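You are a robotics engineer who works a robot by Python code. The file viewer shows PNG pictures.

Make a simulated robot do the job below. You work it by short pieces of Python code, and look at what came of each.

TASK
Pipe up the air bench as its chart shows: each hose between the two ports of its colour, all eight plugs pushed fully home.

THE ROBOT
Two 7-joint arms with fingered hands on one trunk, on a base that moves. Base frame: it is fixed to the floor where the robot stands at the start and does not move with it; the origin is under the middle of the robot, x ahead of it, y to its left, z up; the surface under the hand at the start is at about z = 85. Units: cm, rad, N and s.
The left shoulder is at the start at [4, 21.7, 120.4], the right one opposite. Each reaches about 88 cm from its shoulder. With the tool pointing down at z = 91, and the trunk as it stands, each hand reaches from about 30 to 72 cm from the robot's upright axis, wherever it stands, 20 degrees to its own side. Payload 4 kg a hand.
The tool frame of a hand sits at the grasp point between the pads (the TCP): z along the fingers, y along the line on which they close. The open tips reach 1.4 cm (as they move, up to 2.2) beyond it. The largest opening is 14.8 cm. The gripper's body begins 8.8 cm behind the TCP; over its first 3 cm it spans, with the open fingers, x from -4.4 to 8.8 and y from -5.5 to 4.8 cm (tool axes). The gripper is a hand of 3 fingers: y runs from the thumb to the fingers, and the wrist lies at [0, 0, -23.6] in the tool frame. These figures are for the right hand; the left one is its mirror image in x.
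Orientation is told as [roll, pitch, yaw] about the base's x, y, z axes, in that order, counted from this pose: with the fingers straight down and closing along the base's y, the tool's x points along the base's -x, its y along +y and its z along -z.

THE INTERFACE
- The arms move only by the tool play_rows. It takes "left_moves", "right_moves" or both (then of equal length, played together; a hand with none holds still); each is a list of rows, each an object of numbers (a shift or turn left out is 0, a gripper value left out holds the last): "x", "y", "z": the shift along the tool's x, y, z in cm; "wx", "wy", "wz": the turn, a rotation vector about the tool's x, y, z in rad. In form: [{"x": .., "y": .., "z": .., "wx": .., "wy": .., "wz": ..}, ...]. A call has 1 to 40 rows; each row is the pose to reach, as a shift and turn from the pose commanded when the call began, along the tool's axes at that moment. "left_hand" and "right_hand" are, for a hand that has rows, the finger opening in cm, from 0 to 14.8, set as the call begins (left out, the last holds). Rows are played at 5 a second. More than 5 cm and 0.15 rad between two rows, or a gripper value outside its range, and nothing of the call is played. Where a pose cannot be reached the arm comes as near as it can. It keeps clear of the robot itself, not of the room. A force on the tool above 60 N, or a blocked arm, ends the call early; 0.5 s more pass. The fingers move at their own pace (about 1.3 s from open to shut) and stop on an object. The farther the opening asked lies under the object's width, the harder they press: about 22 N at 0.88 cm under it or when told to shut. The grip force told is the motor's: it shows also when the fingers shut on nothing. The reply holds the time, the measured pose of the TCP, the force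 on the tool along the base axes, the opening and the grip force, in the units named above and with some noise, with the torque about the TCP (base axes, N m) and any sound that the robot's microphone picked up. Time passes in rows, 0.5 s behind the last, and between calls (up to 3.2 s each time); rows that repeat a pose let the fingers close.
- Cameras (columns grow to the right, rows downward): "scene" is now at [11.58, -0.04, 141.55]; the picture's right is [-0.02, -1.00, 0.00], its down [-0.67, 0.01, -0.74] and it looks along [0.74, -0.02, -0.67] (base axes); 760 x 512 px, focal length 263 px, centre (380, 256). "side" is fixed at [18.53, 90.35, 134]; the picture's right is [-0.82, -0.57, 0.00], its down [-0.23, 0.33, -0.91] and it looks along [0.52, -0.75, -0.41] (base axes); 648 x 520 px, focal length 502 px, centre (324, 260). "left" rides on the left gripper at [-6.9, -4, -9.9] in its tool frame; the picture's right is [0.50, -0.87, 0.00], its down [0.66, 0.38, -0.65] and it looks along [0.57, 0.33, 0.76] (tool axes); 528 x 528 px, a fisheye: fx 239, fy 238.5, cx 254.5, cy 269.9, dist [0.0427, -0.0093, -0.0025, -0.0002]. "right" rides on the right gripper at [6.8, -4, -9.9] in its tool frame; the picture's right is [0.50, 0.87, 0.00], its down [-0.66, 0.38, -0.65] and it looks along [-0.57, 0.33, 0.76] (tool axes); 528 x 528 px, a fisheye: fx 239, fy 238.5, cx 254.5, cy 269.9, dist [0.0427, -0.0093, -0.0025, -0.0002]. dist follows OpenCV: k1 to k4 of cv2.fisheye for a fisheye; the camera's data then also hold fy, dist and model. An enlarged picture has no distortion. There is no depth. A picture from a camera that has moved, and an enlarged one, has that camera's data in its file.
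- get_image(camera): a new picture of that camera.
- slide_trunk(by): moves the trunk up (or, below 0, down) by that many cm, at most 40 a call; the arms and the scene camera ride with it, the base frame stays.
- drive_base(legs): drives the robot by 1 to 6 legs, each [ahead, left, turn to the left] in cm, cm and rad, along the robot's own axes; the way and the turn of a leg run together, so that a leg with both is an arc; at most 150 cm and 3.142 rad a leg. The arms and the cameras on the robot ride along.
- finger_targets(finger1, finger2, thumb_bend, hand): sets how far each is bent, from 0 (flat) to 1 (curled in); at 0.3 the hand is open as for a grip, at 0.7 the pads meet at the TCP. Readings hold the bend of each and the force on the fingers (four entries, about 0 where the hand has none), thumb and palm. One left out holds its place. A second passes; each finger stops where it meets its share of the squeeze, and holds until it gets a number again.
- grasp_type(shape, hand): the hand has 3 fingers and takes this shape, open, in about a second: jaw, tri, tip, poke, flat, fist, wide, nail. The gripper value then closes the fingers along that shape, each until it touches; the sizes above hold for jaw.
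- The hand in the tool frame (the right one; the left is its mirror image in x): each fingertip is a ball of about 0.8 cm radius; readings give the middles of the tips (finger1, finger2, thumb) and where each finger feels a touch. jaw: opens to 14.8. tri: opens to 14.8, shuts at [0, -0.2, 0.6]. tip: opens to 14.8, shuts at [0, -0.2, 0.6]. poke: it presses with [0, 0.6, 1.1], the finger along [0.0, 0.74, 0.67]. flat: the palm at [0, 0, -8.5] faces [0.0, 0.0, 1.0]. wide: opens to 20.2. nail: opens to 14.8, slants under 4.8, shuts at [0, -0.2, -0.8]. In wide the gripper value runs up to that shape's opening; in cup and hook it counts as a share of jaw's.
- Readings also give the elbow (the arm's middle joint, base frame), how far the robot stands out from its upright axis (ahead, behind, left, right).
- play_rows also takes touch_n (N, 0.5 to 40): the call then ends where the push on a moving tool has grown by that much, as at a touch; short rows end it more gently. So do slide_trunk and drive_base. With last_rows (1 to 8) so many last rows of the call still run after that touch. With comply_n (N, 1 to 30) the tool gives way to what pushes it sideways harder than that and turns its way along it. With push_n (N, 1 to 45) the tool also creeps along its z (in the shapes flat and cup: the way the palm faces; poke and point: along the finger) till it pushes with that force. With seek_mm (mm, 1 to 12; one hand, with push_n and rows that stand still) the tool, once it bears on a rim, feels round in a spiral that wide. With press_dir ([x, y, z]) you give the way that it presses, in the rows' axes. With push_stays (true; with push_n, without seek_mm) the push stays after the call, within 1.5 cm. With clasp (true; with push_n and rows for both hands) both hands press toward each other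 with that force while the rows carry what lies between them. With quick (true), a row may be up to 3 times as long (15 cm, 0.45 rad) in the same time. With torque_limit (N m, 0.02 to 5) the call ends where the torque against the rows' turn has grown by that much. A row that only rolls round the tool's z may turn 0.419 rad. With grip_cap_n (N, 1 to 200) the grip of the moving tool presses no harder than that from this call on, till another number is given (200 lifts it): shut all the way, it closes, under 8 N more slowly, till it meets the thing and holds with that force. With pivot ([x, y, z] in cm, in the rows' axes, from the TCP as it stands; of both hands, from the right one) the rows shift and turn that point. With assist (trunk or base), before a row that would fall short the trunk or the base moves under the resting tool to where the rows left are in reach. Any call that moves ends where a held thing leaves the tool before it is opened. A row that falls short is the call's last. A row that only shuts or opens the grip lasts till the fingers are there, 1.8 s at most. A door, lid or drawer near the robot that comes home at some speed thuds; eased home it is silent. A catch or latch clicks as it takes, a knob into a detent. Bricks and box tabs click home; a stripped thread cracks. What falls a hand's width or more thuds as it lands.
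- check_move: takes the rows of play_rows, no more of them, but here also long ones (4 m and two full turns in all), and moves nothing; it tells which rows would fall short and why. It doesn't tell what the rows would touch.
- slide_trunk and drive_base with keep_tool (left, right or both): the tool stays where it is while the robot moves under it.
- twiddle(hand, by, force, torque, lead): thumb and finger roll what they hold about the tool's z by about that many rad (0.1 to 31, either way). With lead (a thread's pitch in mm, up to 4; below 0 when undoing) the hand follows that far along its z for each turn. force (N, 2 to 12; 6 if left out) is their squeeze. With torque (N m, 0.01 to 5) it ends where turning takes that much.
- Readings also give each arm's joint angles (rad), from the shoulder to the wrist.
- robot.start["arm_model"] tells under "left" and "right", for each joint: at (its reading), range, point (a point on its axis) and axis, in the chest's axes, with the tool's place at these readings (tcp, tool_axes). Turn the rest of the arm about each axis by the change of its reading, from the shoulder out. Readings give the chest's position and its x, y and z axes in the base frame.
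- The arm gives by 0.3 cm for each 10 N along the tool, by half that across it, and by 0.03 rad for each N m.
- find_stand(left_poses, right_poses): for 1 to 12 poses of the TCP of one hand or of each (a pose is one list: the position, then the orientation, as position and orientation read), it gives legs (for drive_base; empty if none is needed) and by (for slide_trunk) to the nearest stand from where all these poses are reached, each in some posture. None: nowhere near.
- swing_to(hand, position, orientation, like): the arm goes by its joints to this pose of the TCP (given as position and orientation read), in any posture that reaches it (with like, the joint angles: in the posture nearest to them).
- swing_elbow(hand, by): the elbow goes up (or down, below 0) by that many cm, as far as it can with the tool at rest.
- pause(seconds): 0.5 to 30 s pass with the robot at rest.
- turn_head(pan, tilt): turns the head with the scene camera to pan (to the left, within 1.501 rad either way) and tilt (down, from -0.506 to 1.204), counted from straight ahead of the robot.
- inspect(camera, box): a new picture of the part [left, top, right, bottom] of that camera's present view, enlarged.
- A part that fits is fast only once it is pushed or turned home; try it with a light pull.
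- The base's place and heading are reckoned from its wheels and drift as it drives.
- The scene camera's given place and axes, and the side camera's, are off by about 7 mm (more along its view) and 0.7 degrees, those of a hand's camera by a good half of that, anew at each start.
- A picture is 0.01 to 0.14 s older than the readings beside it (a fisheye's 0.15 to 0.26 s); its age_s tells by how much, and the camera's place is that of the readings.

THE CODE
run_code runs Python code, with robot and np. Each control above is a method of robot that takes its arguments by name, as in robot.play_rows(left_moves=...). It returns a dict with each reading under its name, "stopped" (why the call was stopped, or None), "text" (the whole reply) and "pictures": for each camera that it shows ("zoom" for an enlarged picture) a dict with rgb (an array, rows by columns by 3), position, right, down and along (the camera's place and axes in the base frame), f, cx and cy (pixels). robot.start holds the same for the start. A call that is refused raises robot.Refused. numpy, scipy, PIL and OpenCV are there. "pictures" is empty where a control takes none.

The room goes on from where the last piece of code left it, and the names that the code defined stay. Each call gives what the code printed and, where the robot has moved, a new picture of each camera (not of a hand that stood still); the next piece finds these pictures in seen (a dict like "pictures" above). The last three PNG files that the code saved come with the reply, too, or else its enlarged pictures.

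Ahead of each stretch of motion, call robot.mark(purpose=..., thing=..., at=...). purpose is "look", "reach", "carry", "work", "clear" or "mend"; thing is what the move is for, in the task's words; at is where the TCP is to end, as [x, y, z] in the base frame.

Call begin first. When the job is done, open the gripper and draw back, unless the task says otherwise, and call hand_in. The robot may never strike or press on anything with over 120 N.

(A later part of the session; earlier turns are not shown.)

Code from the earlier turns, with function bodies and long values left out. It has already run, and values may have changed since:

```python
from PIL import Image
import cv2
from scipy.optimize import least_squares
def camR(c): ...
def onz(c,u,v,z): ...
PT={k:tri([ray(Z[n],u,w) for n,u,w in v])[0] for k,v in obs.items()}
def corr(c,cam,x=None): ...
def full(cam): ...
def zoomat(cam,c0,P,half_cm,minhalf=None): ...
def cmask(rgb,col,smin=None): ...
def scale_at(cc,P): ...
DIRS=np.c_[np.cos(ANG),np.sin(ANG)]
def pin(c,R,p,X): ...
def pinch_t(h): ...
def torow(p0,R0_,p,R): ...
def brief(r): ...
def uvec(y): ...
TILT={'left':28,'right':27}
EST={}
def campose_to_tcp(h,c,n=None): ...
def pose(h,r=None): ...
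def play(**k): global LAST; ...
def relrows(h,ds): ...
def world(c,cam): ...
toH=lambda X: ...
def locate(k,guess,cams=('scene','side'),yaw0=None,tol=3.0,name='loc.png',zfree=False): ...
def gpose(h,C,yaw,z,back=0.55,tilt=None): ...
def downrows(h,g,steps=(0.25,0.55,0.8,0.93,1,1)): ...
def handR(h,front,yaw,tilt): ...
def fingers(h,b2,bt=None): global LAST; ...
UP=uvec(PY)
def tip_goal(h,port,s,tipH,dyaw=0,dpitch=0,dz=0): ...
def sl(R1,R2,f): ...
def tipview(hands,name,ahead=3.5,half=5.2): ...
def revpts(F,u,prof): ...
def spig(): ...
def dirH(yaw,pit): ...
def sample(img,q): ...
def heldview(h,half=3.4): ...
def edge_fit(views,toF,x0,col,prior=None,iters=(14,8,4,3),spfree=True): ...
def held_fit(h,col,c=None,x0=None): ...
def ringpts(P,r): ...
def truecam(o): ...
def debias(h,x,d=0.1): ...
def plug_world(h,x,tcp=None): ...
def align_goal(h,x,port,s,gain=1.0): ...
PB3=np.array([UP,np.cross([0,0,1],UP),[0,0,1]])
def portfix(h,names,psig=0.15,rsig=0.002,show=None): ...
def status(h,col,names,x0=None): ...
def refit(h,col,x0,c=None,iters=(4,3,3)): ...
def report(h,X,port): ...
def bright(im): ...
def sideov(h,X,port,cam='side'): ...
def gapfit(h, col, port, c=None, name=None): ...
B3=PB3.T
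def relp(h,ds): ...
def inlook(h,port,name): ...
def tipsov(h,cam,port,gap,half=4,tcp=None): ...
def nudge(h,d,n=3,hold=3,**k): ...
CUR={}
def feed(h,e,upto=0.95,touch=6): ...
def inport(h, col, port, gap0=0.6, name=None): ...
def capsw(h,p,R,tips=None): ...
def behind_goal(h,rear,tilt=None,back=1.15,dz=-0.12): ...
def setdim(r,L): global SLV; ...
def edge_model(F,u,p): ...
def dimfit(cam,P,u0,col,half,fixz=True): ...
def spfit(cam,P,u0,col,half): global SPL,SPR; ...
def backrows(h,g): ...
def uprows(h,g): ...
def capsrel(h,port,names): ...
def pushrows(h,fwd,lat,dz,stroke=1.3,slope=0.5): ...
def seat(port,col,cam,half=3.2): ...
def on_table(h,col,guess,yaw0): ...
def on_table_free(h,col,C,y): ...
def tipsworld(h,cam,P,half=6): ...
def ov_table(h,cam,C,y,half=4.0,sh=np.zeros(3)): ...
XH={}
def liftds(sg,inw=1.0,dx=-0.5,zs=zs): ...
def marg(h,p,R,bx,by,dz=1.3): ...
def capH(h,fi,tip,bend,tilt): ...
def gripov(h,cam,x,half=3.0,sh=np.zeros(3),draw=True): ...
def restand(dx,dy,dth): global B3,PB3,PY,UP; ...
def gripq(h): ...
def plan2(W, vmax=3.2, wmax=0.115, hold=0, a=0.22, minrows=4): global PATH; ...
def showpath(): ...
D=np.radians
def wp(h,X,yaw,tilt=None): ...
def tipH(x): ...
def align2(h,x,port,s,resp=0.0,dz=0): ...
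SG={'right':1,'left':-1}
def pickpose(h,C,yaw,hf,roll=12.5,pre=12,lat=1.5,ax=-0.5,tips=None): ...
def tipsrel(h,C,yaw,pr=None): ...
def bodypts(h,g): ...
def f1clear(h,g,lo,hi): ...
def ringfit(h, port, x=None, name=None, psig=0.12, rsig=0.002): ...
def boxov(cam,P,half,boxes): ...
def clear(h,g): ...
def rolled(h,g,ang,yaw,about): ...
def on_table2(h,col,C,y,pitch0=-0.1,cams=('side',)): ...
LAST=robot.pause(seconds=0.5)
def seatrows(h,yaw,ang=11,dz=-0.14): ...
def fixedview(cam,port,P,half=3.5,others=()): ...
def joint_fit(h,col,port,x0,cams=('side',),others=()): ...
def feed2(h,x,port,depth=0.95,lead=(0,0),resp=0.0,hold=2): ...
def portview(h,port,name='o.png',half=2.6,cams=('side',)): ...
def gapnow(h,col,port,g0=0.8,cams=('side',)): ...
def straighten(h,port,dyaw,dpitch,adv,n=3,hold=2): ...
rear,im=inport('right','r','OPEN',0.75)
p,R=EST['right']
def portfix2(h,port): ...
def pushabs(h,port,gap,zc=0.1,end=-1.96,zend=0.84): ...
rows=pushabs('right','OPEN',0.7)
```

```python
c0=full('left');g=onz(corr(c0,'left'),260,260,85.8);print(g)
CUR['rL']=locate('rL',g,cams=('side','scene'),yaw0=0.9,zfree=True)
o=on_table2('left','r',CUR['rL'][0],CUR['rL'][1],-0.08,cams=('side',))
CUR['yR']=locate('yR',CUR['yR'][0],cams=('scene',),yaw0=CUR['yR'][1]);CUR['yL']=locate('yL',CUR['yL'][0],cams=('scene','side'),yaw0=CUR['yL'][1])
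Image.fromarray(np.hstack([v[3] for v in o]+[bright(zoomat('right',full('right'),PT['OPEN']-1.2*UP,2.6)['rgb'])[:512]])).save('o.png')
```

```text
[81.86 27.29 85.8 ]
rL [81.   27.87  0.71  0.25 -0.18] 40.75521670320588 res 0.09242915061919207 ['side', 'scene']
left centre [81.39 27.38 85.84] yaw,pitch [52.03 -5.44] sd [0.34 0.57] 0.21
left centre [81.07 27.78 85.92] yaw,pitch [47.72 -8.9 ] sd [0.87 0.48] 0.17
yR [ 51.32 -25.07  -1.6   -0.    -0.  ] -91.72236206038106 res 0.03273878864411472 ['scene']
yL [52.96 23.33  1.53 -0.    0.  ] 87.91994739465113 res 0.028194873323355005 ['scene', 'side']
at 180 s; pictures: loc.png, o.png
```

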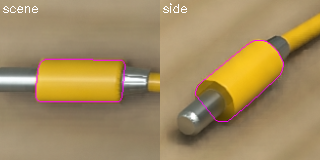

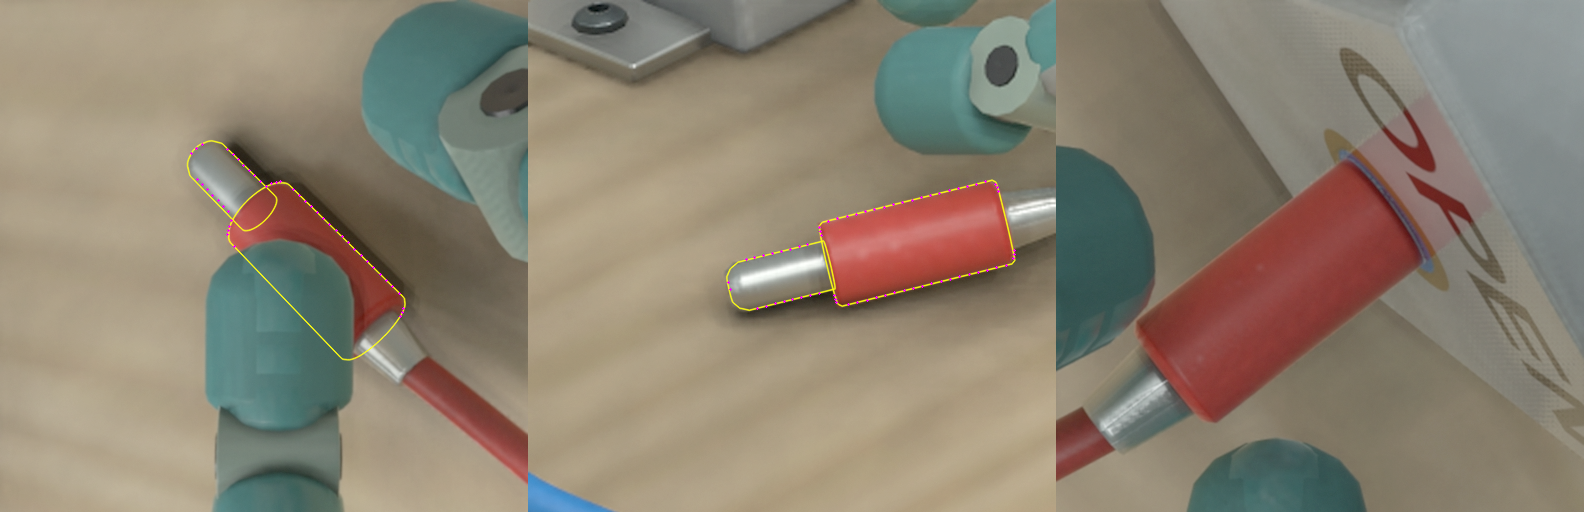

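```python
TILT['left']=34;TILT['right']=36
Cl=np.array([81.38,27.4,85.71]);yl=D(52);CUR['rL']=(Cl,yl)
for h in('left','right'): EST[h]=campose_to_tcp(h,full(h))
pl,Rl=pose('left');pr,Rr=pose('right')
gl=gpose('left',Cl,yl,86.3,back=0.6);hl=gpose('left',Cl,yl,87.9,back=0.6)
for t in(27,31,36): print(t,marg('right',*gpose('right',*CUR['yR'],86.1,tilt=t),18.63,10.2))
hr=gpose('right',*CUR['yR'],88.3,back=0.6)
W={'left':[(pl*0.9+hl[0]*0.1,sl(Rl,hl[1],0.1)),(pl*0.4+hl[0]*0.6+[0,0,0.2],sl(Rl,hl[1],0.6)),hl,gl],
   'right':[(pr-UP*2.2+[0,0,3.2],Rr),wp('right',[69,-26,96],-42,32),wp('right',[53,-24.7,91.5],-88),hr]}
mv=plan2(W,vmax=4,wmax=0.14,hold=1);showpath();print(robot.check_move(**mv)['text'][:500]);print(clear('left',gl));tipsrel('left',Cl,yl,gl)
```

```text
27 0.17
31 0.18
36 0.2
0 {'left': ([83.0, 25.4, 88.5], 49.0), 'right': ([84.2, -26.4, 91.6], -3.0)} 51.9
1 {'left': ([82.9, 25.5, 88.5], 49.0), 'right': ([83.2, -26.4, 93.3], -3.0)} 52.1
2 {'left': ([82.7, 25.6, 88.5], 49.0), 'right': ([80.5, -26.3, 94.6], -5.0)} 52.4
3 {'left': ([82.4, 25.8, 88.4], 50.0), 'right': ([77.5, -26.3, 95.3], -13.0)} 52.8
4 {'left': ([82.3, 26.0, 88.4], 50.0), 'right': ([75.2, -26.2, 95.6], -20.0)} 53.1
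5 {'left': ([82.1, 26.1, 88.4], 51.0), 'right': ([73.2, -26.1, 95.8], -28.0)} 53.5
6 {'left': ([82.0, 26.2, 88.4], 51.0), 'right': ([71.0, -26.1, 96.0], -37.0)} 53.9
7 {'left': ([81.8, 26.3, 88.4], 52.0), 'right': ([68.5, -26.0, 96.0], -45.0)} 54.5
8 {'left': ([81.6, 26.4, 88.3], 52.0), 'right': ([65.8, -25.9, 95.8], -53.0)} 55.1
9 {'left': ([81.5, 26.6, 88.3], 52.0), 'right': ([63.2, -25.7, 95.4], -61.0)} 55.8
10 {'left': ([81.3, 26.7, 88.2], 53.0), 'right': ([60.5, -25.5, 94.8], -68.0)} 56.5
11 {'left': ([81.2, 26.8, 88.2], 53.0), 'right': ([57.8, -25.2, 94.0], -76.0)} 57.3
12 {'left': ([81.0, 26.9, 88.0], 53.0), 'right': ([54.9, -24.9, 92.7], -84.0)} 58.2
13 {'left': ([81.0, 26.9, 87.8], 53.0), 'right': ([52.6, -24.7, 91.1], -90.0)} 59.0
14 {'left': ([81.0, 26.9, 86.8], 53.0), 'right': ([51.7, -24.5, 89.3], -92.0)} 59.3
15 {'left': ([81.0, 26.9, 86.3], 53.0), 'right': ([51.3, -24.5, 88.3], -93.0)} 59.4
every row is in reach
left fingertips at the last pose, as now bent (base frame): [[86.3, 34.4, 94.7], [79.5, 28.1, 86.0], [82.3, 25.9, 86.2]]
right fingertips at the last pose, as now bent (base frame): [[51.0, -33.2, 97.1], [49.8, -24.4, 88.2], [53.4, -24.4, 88.3]]
{'f1': (2.4, 'supply'), 'cam': (3.5, 'coilA'), 'palm': (7.8, 'valve'), 'thumb': (6.3, 'valve'), 'f2': (10.6, 'valve')}
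left f2, thumb from sleeve centre (along, to thumb side, up) [[-0.71, -1.74, 0.42], [-0.72, 1.82, 0.61]]
at 180 s; pictures: scene, side
```

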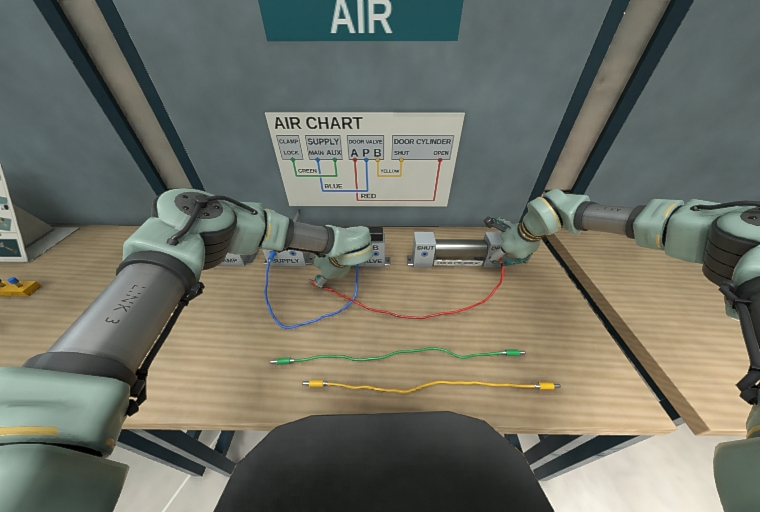

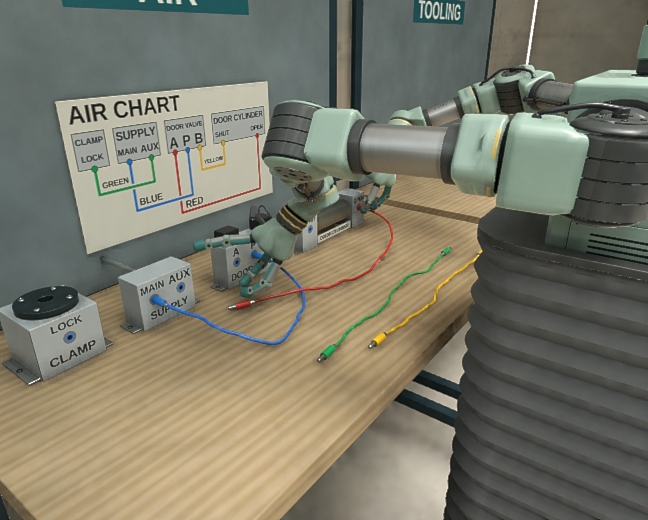

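```python
W['left']=[(pl*0.9+hl[0]*0.1,sl(Rl,hl[1],0.1)),(pl*0.4+hl[0]*0.6+[0,0,0.2],sl(Rl,hl[1],0.6)),(hl[0]+[0,0,0.1],hl[1]),hl]
W['right'][0]=(pr-UP*1.8+[0,0,3.2],Rr)
mv=plan2(W,vmax=4,wmax=0.14,hold=1)
robot.mark(purpose='mend',thing='red hose, left plug',at=[float(v) for v in gl[0]])
r=play(**mv)
```

```text
t 184.5 stopped: None
left tcp [81.08 27.55 88.86] pinch [80.84 27.19 87.85] F [0.4, -0.6, 0.0]  T [0.01, -0.04, -0.01] q [ 1.61  0.25 -2.09  1.41 -2.49  1.64 -0.35] elb [58.67, 38.57, 121.66]
    bend [0.01, 0.63, 0.63] ff [0.1, 0.0, 0.0, 0.0, 0.0, 0.0] tips [[-9.8, 5.64, -1.38], [1.8, 0.97, 0.63], [0.0, -2.1, 0.57]] grip 0.1
right tcp [ 51.44 -24.98  89.41] pinch [ 51.49 -24.59  88.38] F [0.5, 0.8, 0.5]  T [-0.02, 0.01, -0.03] q [ 1.65  0.79 -2.24  2.37 -2.72  2.17  0.41] elb [50.19, -35.66, 121.94]
    bend [0.0, 0.63, 0.63] ff [0.1, 0.0, 0.1, 0.0, 0.1, 0.1] tips [[9.69, 5.58, -1.38], [-1.84, 1.01, 0.6], [0.01, -2.1, 0.53]] grip 0.0
  > left joints allow a turn about the tool's z of: [2.793, -3.491]
  > right joints allow a turn about the tool's z of: [2.793, -3.665]
at 184 s; pictures: scene, right, left, side
```

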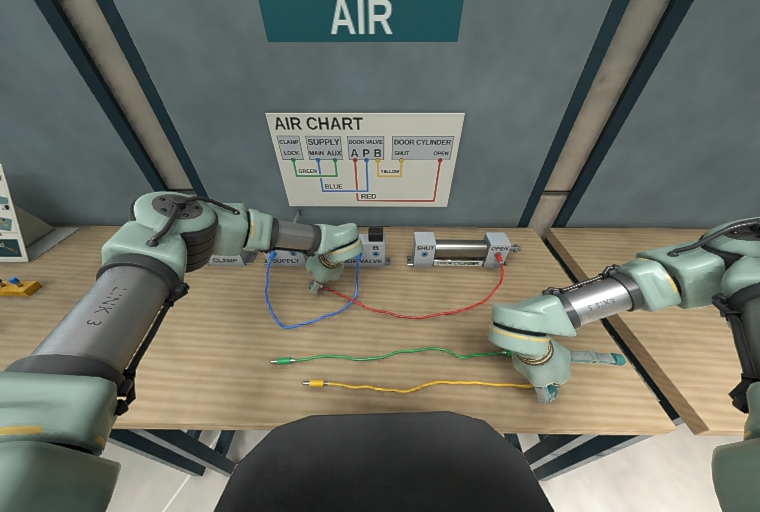

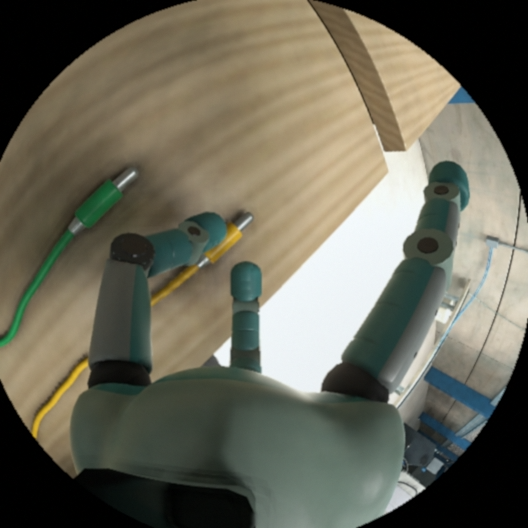

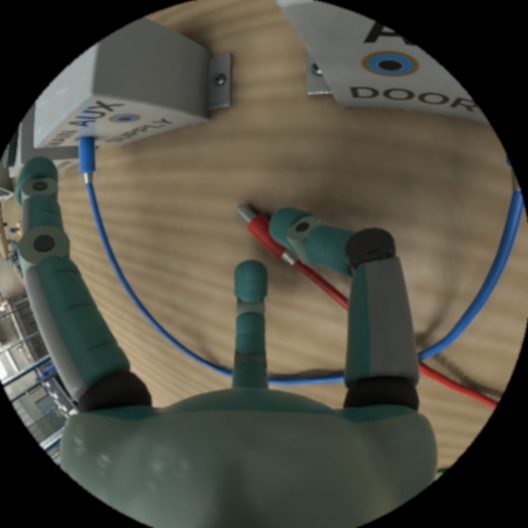

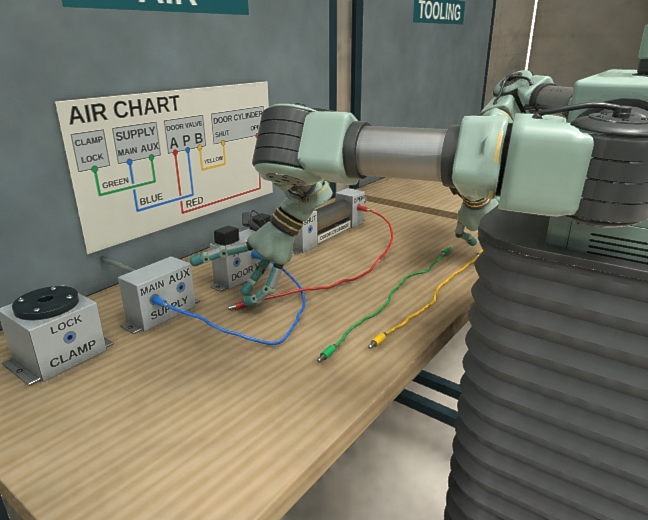

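```python
o=on_table2('left','r',Cl,yl,-0.11,cams=('side',));EST['left']=campose_to_tcp('left',full('left'));tipsrel('left',o[0][0],o[0][1]);print(EST['left'][0]+EST['left'][1]@pinch_t('left'))
Image.fromarray(np.hstack([o[0][3],ov_table('left','side',o[0][0]*[1,1,0]+[0,0,85.71],o[0][1])])).save('o.png')
```

```text
left centre [81.42 27.55 85.82] yaw,pitch [51.2  -4.79] sd [0.38 0.69] 0.41
left centre [81.49 27.36 85.6 ] yaw,pitch [70.7   4.06] sd [0.96 0.56] 0.26
left f2, thumb from sleeve centre (along, to thumb side, up) [[-0.77, -1.66, 1.98], [-0.73, 1.9, 2.17]]
[81.08 27.   87.97]
at 184 s; pictures: o.png
```

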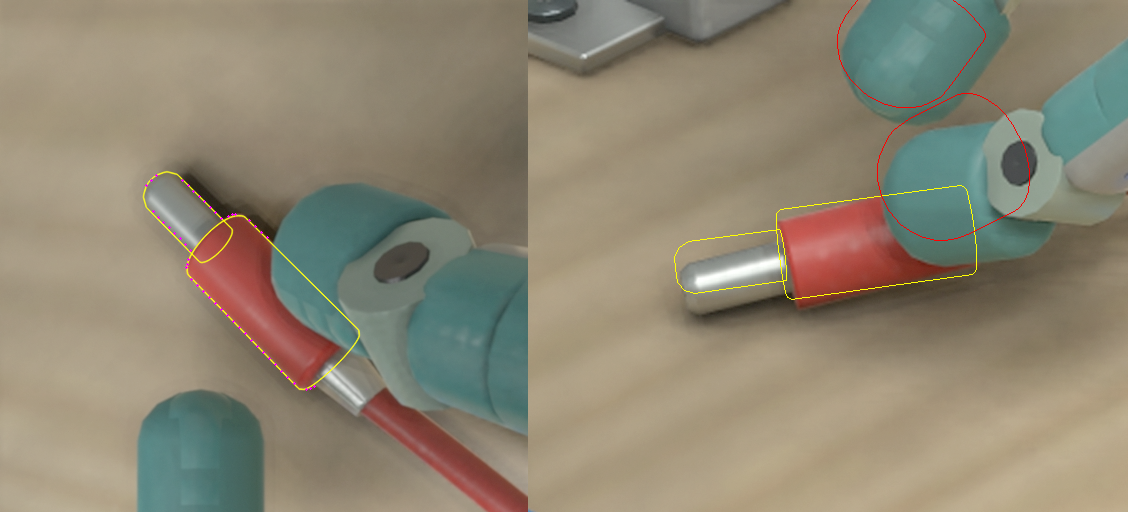

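```python
Cl=o[0][0].copy();yl=D(51.5)
gl=gpose('left',Cl,yl,86.33,back=0.45);tipsrel('left',Cl,yl,gl)
r=play(left_moves=downrows('left',gl,(0.3,0.65,0.9,1,1)))
o=on_table2('left','r',Cl,yl,-0.09,cams=());EST['left']=campose_to_tcp('left',full('left'));tipsrel('left',o[0][0],o[0][1])
Image.fromarray(np.hstack([o[0][3],ov_table('left','side',o[0][0]*[1,1,0]+[0,0,85.71],o[0][1])])).save('o.png')
```

```text
left f2, thumb from sleeve centre (along, to thumb side, up) [[-0.56, -1.74, 0.34], [-0.57, 1.82, 0.53]]
t 185.6 stopped: None
left tcp [81.18 27.74 87.13] pinch [80.94 27.38 86.12] F [0.4, -0.1, 0.2]  T [0.0, 0.02, -0.01] q [ 1.57  0.24 -2.09  1.38 -2.51  1.61 -0.35] elb [58.4, 38.39, 120.23]
    bend [0.01, 0.63, 0.63] ff [0.1, 0.4, 0.0, 0.1, 0.0, 0.0] tips [[-9.8, 5.64, -1.38], [1.76, 1.15, 0.58], [0.0, -2.1, 0.57]] grip 0.4
right tcp [ 51.44 -24.97  89.41] pinch [ 51.49 -24.58  88.38] F [0.2, -0.5, 0.1]  T [0.0, -0.05, 0.03] q [ 1.65  0.79 -2.24  2.37 -2.72  2.17  0.41] elb [50.19, -35.66, 121.94]
    bend [0.0, 0.63, 0.63] ff [0.0, 0.1, 0.1, 0.0, 0.1, 0.0] tips [[9.69, 5.58, -1.38], [-1.84, 1.01, 0.6], [0.01, -2.1, 0.53]] grip 0.1
  > left_touch: [-, [1.94, 0.63, 1.51], -]
  > left joints allow a turn about the tool's z of: [2.793, -3.491]
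left centre [81.45 27.33 85.95] yaw,pitch [ 54.74 -10.18] sd [0.34 0.55] 0.58
left f2, thumb from sleeve centre (along, to thumb side, up) [[-0.22, -2.19, -0.01], [-0.51, 1.49, 0.07]]
at 186 s; pictures: scene, left, side, o.png
```

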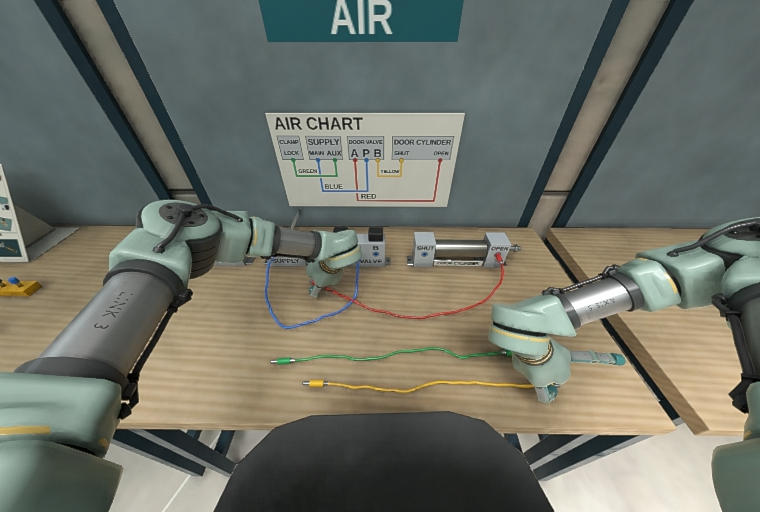

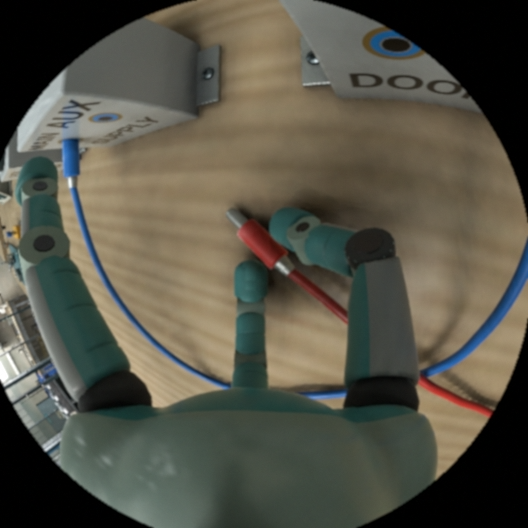

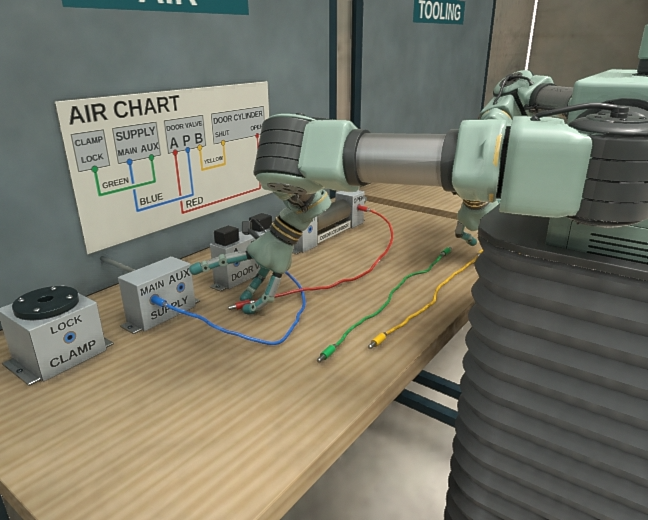

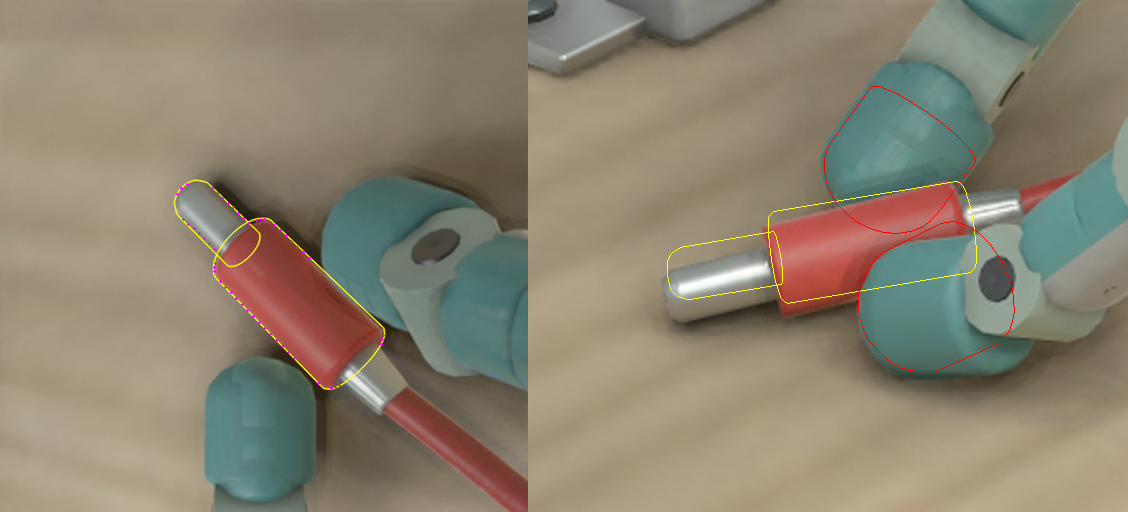

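```python
r=play(left_moves=relrows('left',[-0.15*uvec(yl)-0.1*uvec(yl+np.pi/2)+[0,0,0.2]]))
print(campose_to_tcp('left',full('left'))[0])
fingers('left',0.715,0.722);gripq('left')
```

```text
t 186.3 stopped: None
left tcp [81.26 27.61 87.27] pinch [81.02 27.25 86.26] F [-0.5, -0.2, 0.4]  T [0.0, 0.02, -0.01] q [ 1.58  0.24 -2.09  1.39 -2.5   1.61 -0.34] elb [58.47, 38.39, 120.52]
    bend [0.01, 0.63, 0.63] ff [0.1, 0.0, 0.0, 0.0, 0.0, 0.1] tips [[-9.8, 5.64, -1.38], [1.76, 1.15, 0.58], [0.0, -2.1, 0.57]] grip 0.0
right tcp [ 51.44 -24.97  89.41] pinch [ 51.49 -24.58  88.38] F [0.6, 0.1, -0.8]  T [-0.02, -0.02, 0.04] q [ 1.65  0.79 -2.24  2.37 -2.72  2.17  0.41] elb [50.19, -35.66, 121.94]
    bend [0.0, 0.63, 0.63] ff [0.1, 0.1, 0.0, 0.0, 0.0, 0.0] tips [[9.69, 5.58, -1.38], [-1.84, 1.01, 0.6], [0.01, -2.1, 0.53]] grip 0.0
  > left joints allow a turn about the tool's z of: [2.793, -3.491]
[81.38 27.39 87.25]
t 187.6 stopped: None
left tcp [81.27 27.66 87.3 ] pinch [81.03 27.3  86.29] F [0.4, -0.2, -0.3] [0.07, 0.03, -0.14] T [0.0, -0.03, 0.03] q [ 1.58  0.24 -2.09  1.39 -2.5   1.61 -0.34] elb [58.47, 38.39, 120.52]
    bend [0.01, 0.63, 0.73] ff [0.0, 7.6, 0.0, 0.0, 7.8, 0.0] tips [[-9.8, 5.64, -1.38], [1.37, 1.3, 0.99], [0.07, -0.08, 0.23]] grip 7.2
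right tcp [ 51.44 -24.97  89.41] pinch [ 51.49 -24.58  88.38] F [-0.1, -0.4, 0.4] [-0.01, 0.01, 0.09] T [-0.04, 0.01, 0.0] q [ 1.65  0.79 -2.24  2.37 -2.72  2.17  0.41] elb [50.19, -35.66, 121.94]
    bend [0.0, 0.63, 0.63] ff [0.1, 0.0, 0.0, 0.1, 0.1, 0.0] tips [[9.69, 5.58, -1.38], [-1.84, 1.01, 0.6], [0.01, -2.1, 0.53]] grip 0.0
  > left_touch: [-, [1.13, 0.75, 1.02], [0.52, -0.22, 1.03]]
left tips apart 2.04 tipsH [[0.54, 1.81, -0.17], [0.48, -0.01, 0.77]] chord 1.15 touchH [[0.5, 1.21, -0.21], [0.54, 0.06, -0.15]] rel [[-0.04, -0.6, -0.04], [0.07, 0.07, -0.92]]
at 188 s; pictures: scene, left, side
```

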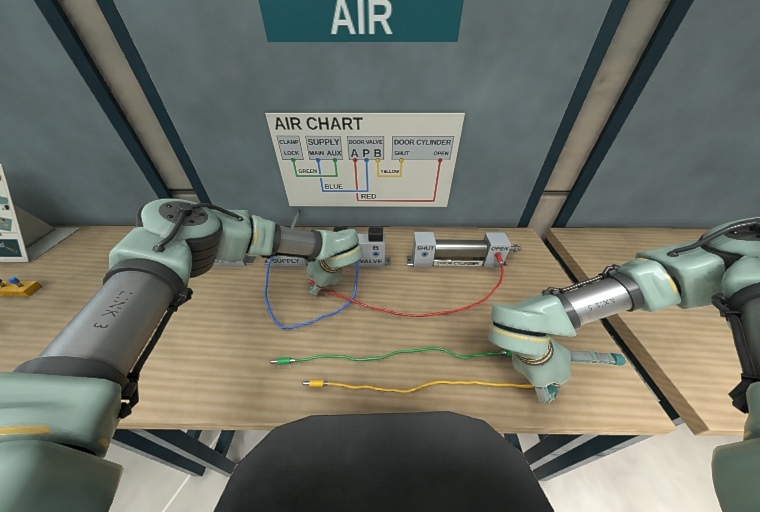

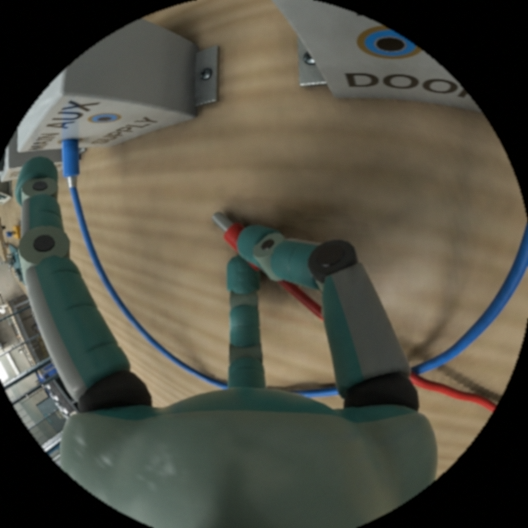

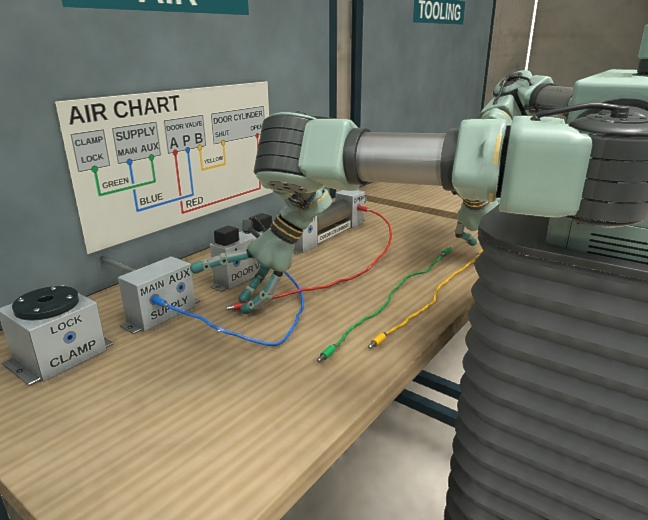

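```python
LAST=robot.pause(seconds=0.5);brief(LAST);gripq('left')
x,im,c=held_fit('left','r',x0=[2.3,0.55,-0.35,0,-0.05]);XH['left']=x;print('   axis at the contact',(x[:3]-dirH(*x[3:])*(x[0]-0.6)).round(2))
Image.fromarray(np.hstack([bright(im)[:512],gripov('left','side',x,draw=False)])).save('o.png')
```

```text
t 188.1 stopped: None
left tcp [81.27 27.66 87.3 ] pinch [81.03 27.3  86.29] F [-0.5, 0.3, -1.5] [0.1, -0.1, -0.02] T [-0.04, -0.03, 0.03] q [ 1.58  0.24 -2.09  1.39 -2.5   1.61 -0.34] elb [58.47, 38.39, 120.52]
    bend [0.01, 0.63, 0.73] ff [0.0, 7.6, 0.1, 0.1, 7.8, 0.1] tips [[-9.8, 5.64, -1.38], [1.37, 1.3, 0.99], [0.07, -0.08, 0.23]] grip 7.2
right tcp [ 51.44 -24.97  89.41] pinch [ 51.49 -24.58  88.38] F [0.6, -0.6, 0.4] [0.16, 0.25, 0.09] T [0.03, 0.0, -0.02] q [ 1.65  0.79 -2.24  2.37 -2.72  2.17  0.41] elb [50.19, -35.66, 121.94]
    bend [0.0, 0.63, 0.63] ff [0.0, 0.0, 0.1, 0.1, 0.0, 0.0] tips [[9.69, 5.58, -1.38], [-1.84, 1.01, 0.6], [0.01, -2.1, 0.53]] grip 0.0
  > left_touch: [-, [1.16, 0.74, 1.05], [0.52, -0.19, 1.02]]
left tips apart 2.04 tipsH [[0.54, 1.81, -0.17], [0.48, -0.01, 0.77]] chord 1.13 touchH [[0.49, 1.21, -0.25], [0.55, 0.09, -0.14]] rel [[-0.05, -0.59, -0.08], [0.07, 0.1, -0.91]]
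left front [ 2.31  0.48 -0.41] yaw,pitch [-2.43 -3.85] tip [ 3.91  0.41 -0.51] sd [0.03 0.03 0.06] [0.56 0.69] res 0.42
   axis at the contact [ 0.61  0.55 -0.29]
at 188 s; pictures: scene, side, o.png
```

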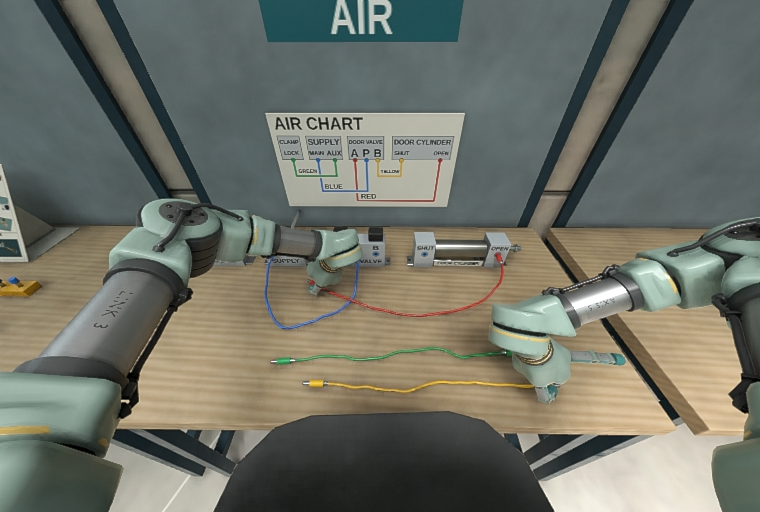

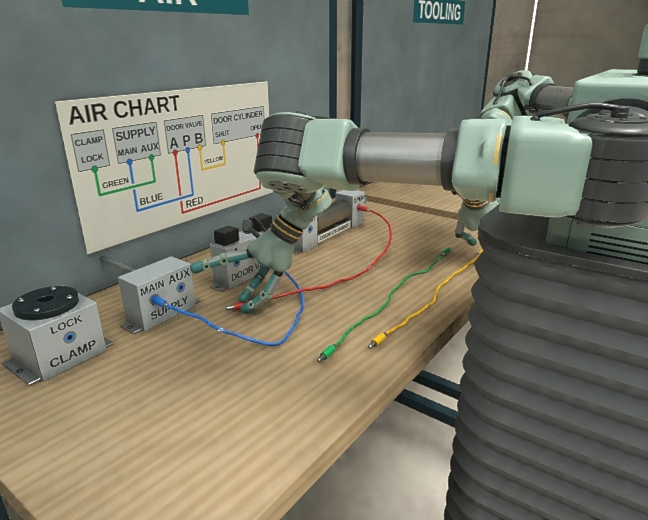

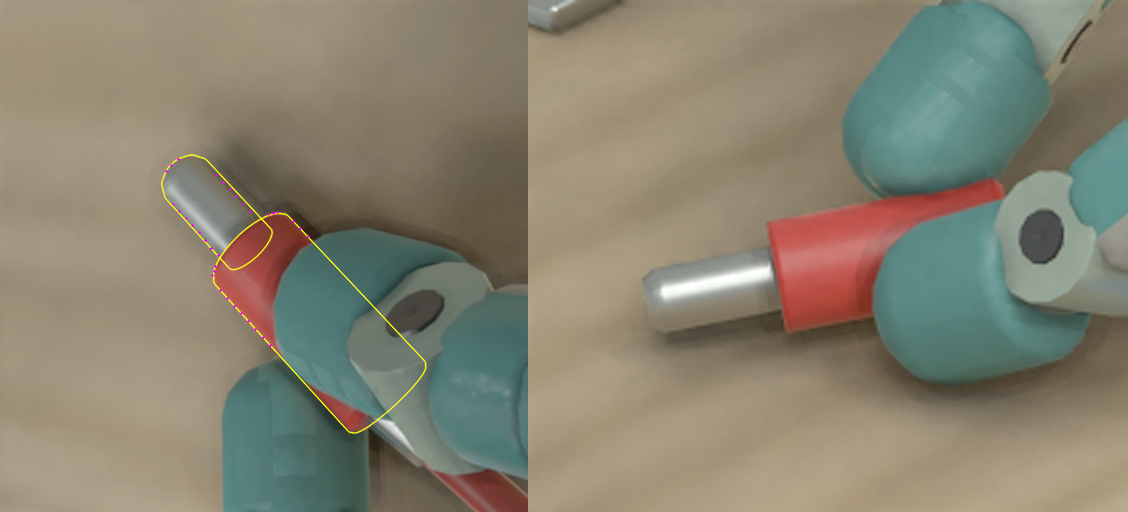

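```python
h='left';x=XH[h];EST[h]=campose_to_tcp(h,full(h));p,R=pose(h)
xe=x.copy();xe[3]=D(0.5);xe[4]=D(1.5);xe[1]+=0.08;xe[2]+=0.16
g=tip_goal(h,PT['A'],1.6,tipH(xe),dyaw=xe[3],dpitch=xe[4]);pn=p+R@pinch_t(h);gn=g[0]+g[1]@pinch_t(h);print(pn,gn)
W={h:[wp(h,pn+[-0.1,-0.2,1.5],50),wp(h,[81.3,23.6,89.9],24,34),g]}
mv=plan2(W,vmax=1.5,wmax=0.085,hold=2);print(len(PATH[h]),[min(v[0] for v in clear(h,q).values()) for q in PATH[h]]);print(robot.check_move(**mv)['text'][:40])
assert min(min(v[0] for v in clear(h,q).values()) for q in PATH[h])>0.3
robot.mark(purpose='carry',thing='red plug to DOOR VALVE A',at=[float(v) for v in g[0]])
r=play(**mv);gripq(h)
```

```text
[80.98 27.15 86.41] [83.71 20.3  90.75]
15 [2.5, 2.7, 2.9, 2.8, 2.8, 3.3, 4.0, 3.7, 2.5, 1.4, 0.7, 0.6, 0.7, 0.7, 0.7]
every row is in reach
left fingertips at
t 191.6 stopped: None
left tcp [84.01 20.28 91.65] pinch [83.55 20.26 90.65] F [-0.3, 0.1, -0.5] [-0.13, -0.17, -0.38] T [-0.02, -0.02, 0.04] q [ 1.66  0.38 -2.04  1.55 -2.39  1.06 -0.96] elb [57.28, 43.43, 123.5]
    bend [0.01, 0.63, 0.73] ff [0.1, 7.8, 0.0, 0.0, 8.0, 0.0] tips [[-9.8, 5.64, -1.38], [1.37, 1.3, 0.99], [0.07, -0.08, 0.23]] grip 8.1
right tcp [ 51.45 -24.95  89.41] pinch [ 51.5  -24.56  88.38] F [0.4, -0.2, 0.2] [0.34, -0.12, 0.16] T [0.04, -0.01, 0.0] q [ 1.65  0.79 -2.24  2.37 -2.72  2.17  0.41] elb [50.19, -35.66, 121.94]
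    bend [0.0, 0.63, 0.63] ff [0.1, 0.0, 0.1, 0.0, 0.0, 0.0] tips [[9.69, 5.58, -1.38], [-1.84, 1.01, 0.6], [0.01, -2.1, 0.53]] grip 0.0
  > left_touch: [-, [1.05, 0.81, 0.99], [0.5, -0.18, 1.06]]
  > left joints allow a turn about the tool's z of: [2.443, -4.538]
left tips apart 2.04 tipsH [[0.54, 1.81, -0.17], [0.48, -0.01, 0.77]] chord 1.13 touchH [[0.57, 1.22, -0.13], [0.59, 0.09, -0.16]] rel [[0.03, -0.58, 0.04], [0.11, 0.1, -0.93]]
at 192 s; pictures: scene, left, side
```

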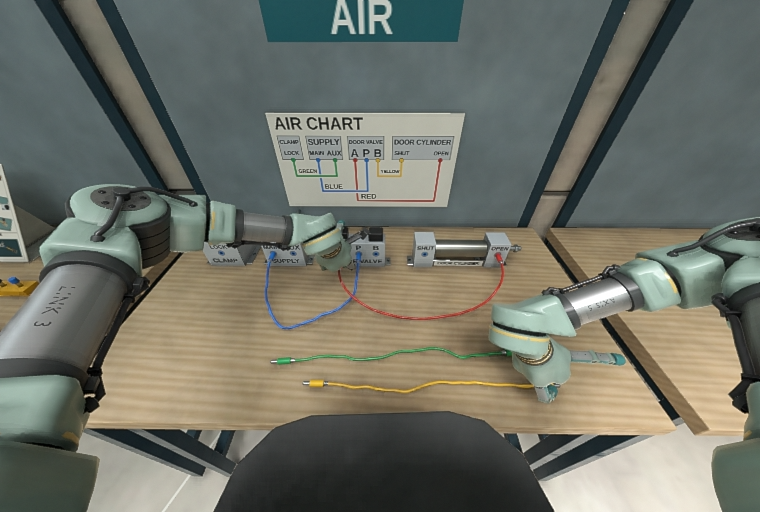

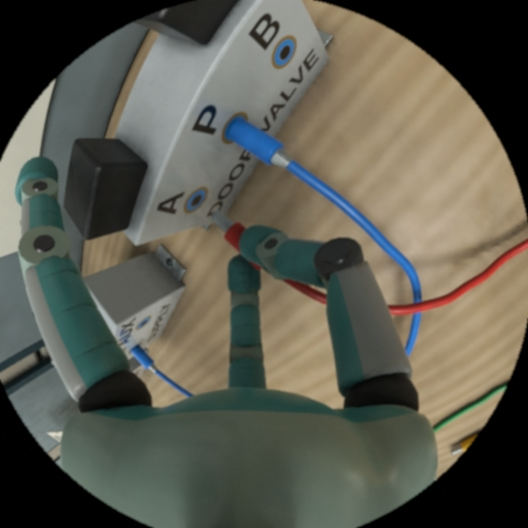

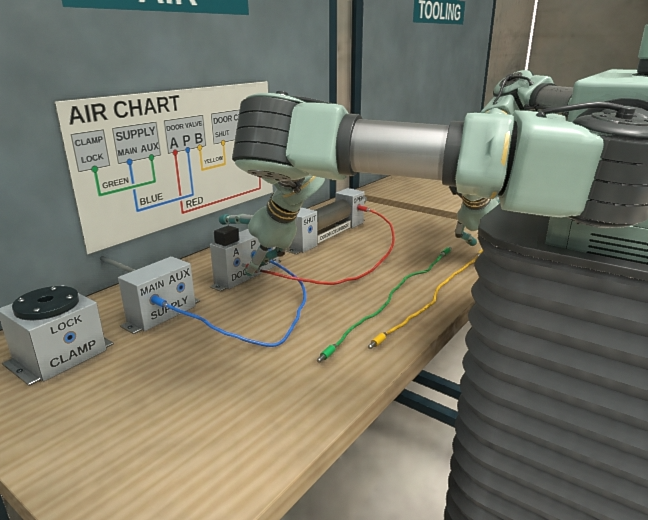

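```python
x,im,c=held_fit(h,'r',x0=xe);portfix(h,['A','B']);report(h,x,'A');xj=joint_fit(h,'r','A',x,others=('AUX',));e=report(h,xj,'A');XH[h]=xj
```

```text
left front [ 2.39  0.63 -0.4 ] yaw,pitch [-1.46  3.79] tip [ 3.99  0.59 -0.3 ] sd [0.01 0.02 0.03] [0.43 0.69] res 0.25
left ports ['A', 'B'] pose fix [0.06 0.06 0.06] [ 0.21 -0.18  0.53] res 0.36
    left tip-port (along,left,up) [-1.58 -0.06 -0.12] dir [-2.27  2.42]
   side A shift [ 0.01 -0.  ] worst 0.009
left front [ 2.39  0.63 -0.4 ] yaw,pitch [0.18 1.02] res 0.39 axis at contact [ 0.6   0.63 -0.44]
    left tip-port (along,left,up) [-1.58 -0.01 -0.2 ] dir [-0.64 -0.36]
at 192 s; pictures: o.png
```

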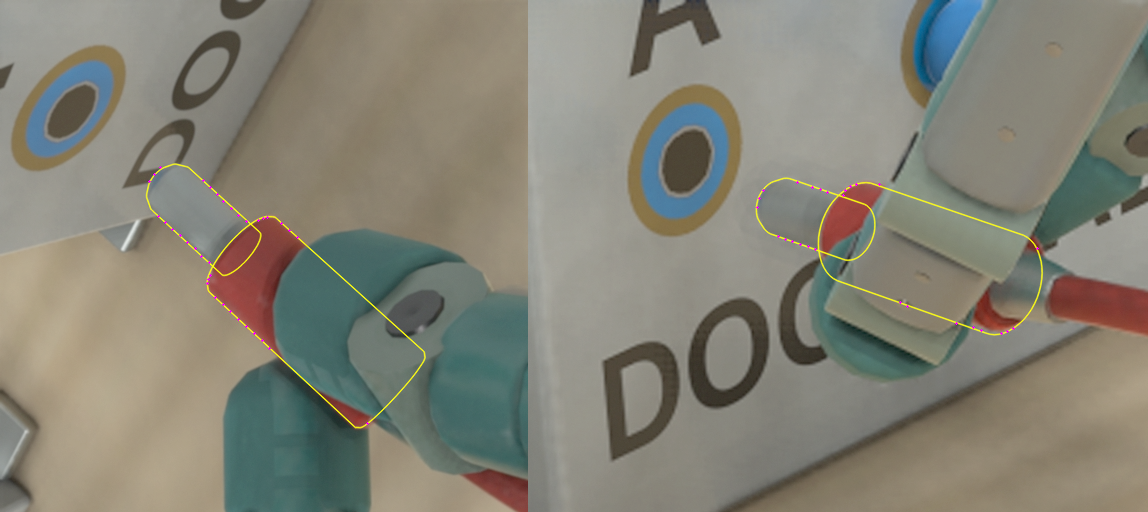

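```python
def closein(h,x,port,s=0.5,resp=0.0):
    g=align2(h,x,PT[port],s,resp);p,R=pose(h)
    return [torow(p,R,p+B3@((PB3@(g[0]-p))*[f**1.5,f,f]),sl(R,g[1],f)) for f in(0.35,0.7,0.92,1,1)]
r=play(left_moves=closein(h,xj,'A'));gripq(h)
```

```text
t 192.9 stopped: None
left tcp [85.21 20.21 91.95] pinch [84.76 20.19 90.94] F [-0.3, -0.5, -0.8]  T [-0.01, 0.04, 0.05] q [ 1.65  0.37 -2.04  1.51 -2.37  1.05 -0.98] elb [56.99, 42.64, 123.37]
    bend [0.01, 0.63, 0.73] ff [0.0, 7.8, 0.0, 0.0, 8.0, 0.0] tips [[-9.8, 5.64, -1.38], [1.37, 1.3, 0.99], [0.07, -0.08, 0.23]] grip 8.4
right tcp [ 51.44 -24.96  89.41] pinch [ 51.49 -24.57  88.38] F [-0.4, 0.5, -0.1]  T [0.01, 0.04, -0.02] q [ 1.65  0.79 -2.24  2.37 -2.72  2.17  0.41] elb [50.19, -35.66, 121.94]
    bend [0.0, 0.63, 0.63] ff [0.0, 0.0, 0.0, 0.1, 0.0, 0.0] tips [[9.69, 5.58, -1.38], [-1.84, 1.01, 0.6], [0.01, -2.1, 0.53]] grip 0.0
  > left_touch: [-, [1.05, 0.83, 0.97], [0.46, -0.15, 1.09]]
  > left joints allow a turn about the tool's z of: [2.443, -4.538]
left tips apart 2.04 tipsH [[0.54, 1.81, -0.17], [0.48, -0.01, 0.77]] chord 1.15 touchH [[0.56, 1.24, -0.11], [0.65, 0.09, -0.16]] rel [[0.02, -0.57, 0.06], [0.17, 0.1, -0.93]]
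at 193 s; pictures: scene, left, side
```

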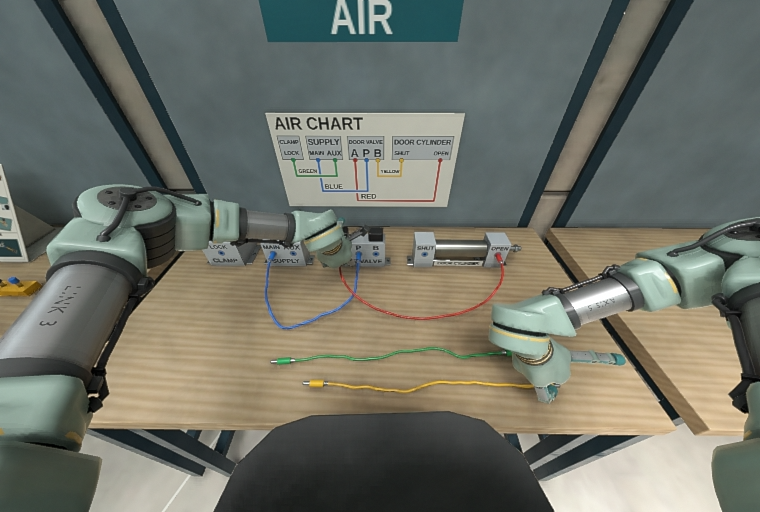

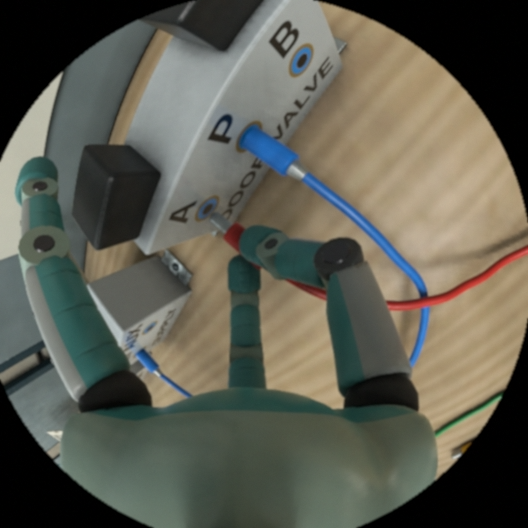

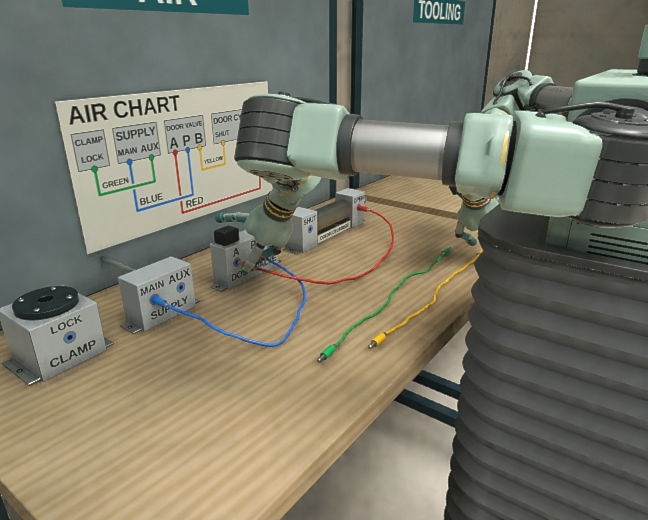

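```python
portfix2(h,'A');report(h,XH[h],'A');xj=joint_fit(h,'r','A',XH[h],others=('AUX',));e=report(h,xj,'A')
```

```text
left A pose fix [0.08 0.   0.15] res px [ 0.3  0.5 12.9]
    left tip-port (along,left,up) [-0.51 -0.01  0.1 ] dir [-0.12 -0.04]
   side A shift [ 0.01 -0.  ] worst 0.044
left front [ 2.42  0.77 -0.28] yaw,pitch [3.3 5.6] res 0.37 axis at contact [ 0.61  0.66 -0.46]
    left tip-port (along,left,up) [-0.49  0.21  0.35] dir [3.01 4.53]
at 195 s; pictures: o.png
```

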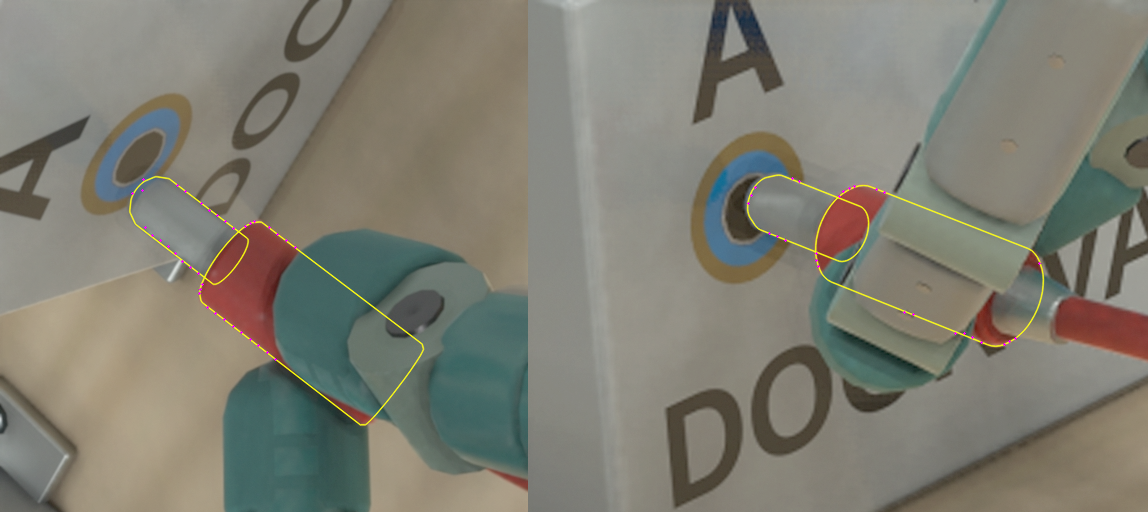

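```python
XH[h]=xj
g=align2(h,xj,PT['A'],-1.0,D(1.8));print(clear(h,g))
robot.mark(purpose='work',thing='red plug into DOOR VALVE A',at=[float(v) for v in g[0]])
r=play(left_moves=feed2(h,xj,'A',0.75,lead=(-0.05,-0.06),resp=D(1.8),hold=1),touch_n=4);gripq(h)
portview(h,'A')
```

```text
{'f1': (0.7, 'coilA'), 'cam': (6.0, 'coilB'), 'palm': (5.6, 'coilA'), 'thumb': (3.2, 'valve'), 'f2': (3.1, 'valve')}
t 197.2 stopped: stopped in row 9 (left hand): the force on the tool changed by as much as was asked; the commanded pose now lies on the row's line, as far along as the tool got
left tcp [86.27 20.17 91.53] pinch [85.78 20.17 90.54] F [0.5, 0.9, 1.4]  T [-0.01, 0.02, 0.03] q [ 1.64  0.35 -2.02  1.41 -2.23  1.01 -1.14] elb [57.61, 42.11, 123.03]
    bend [0.01, 0.63, 0.72] ff [0.0, 8.4, 0.0, 0.0, 8.4, 0.0] tips [[-9.8, 5.64, -1.38], [1.45, 1.19, 1.0], [0.01, -0.32, 0.11]] grip 8.4
right tcp [ 51.48 -24.95  89.4 ] pinch [ 51.53 -24.56  88.37] F [0.4, -1.0, 0.0]  T [0.0, 0.0, 0.02] q [ 1.65  0.79 -2.24  2.37 -2.72  2.17  0.41] elb [50.19, -35.66, 121.94]
    bend [0.0, 0.63, 0.63] ff [0.0, 0.0, 0.0, 0.0, 0.1, 0.0] tips [[9.69, 5.58, -1.38], [-1.84, 1.01, 0.6], [0.01, -2.1, 0.53]] grip 0.0
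  > left_touch: [-, [1.17, 0.67, 0.95], [0.52, -0.28, 1.12]]
  > left joints allow a turn about the tool's z of: [2.094, -4.712]
  > stopped in row 9 (left hand): the force on the tool changed by as much as was asked; the commanded pose now lies on the row's line, as far along as the tool got
left tips apart 2.27 tipsH [[0.44, 1.75, -0.24], [0.35, -0.24, 0.84]] chord 1.16 touchH [[0.4, 1.16, -0.19], [0.57, 0.01, -0.24]] rel [[-0.04, -0.59, 0.05], [0.22, 0.25, -1.08]]
at 197 s; pictures: scene, left, side, o.png
```

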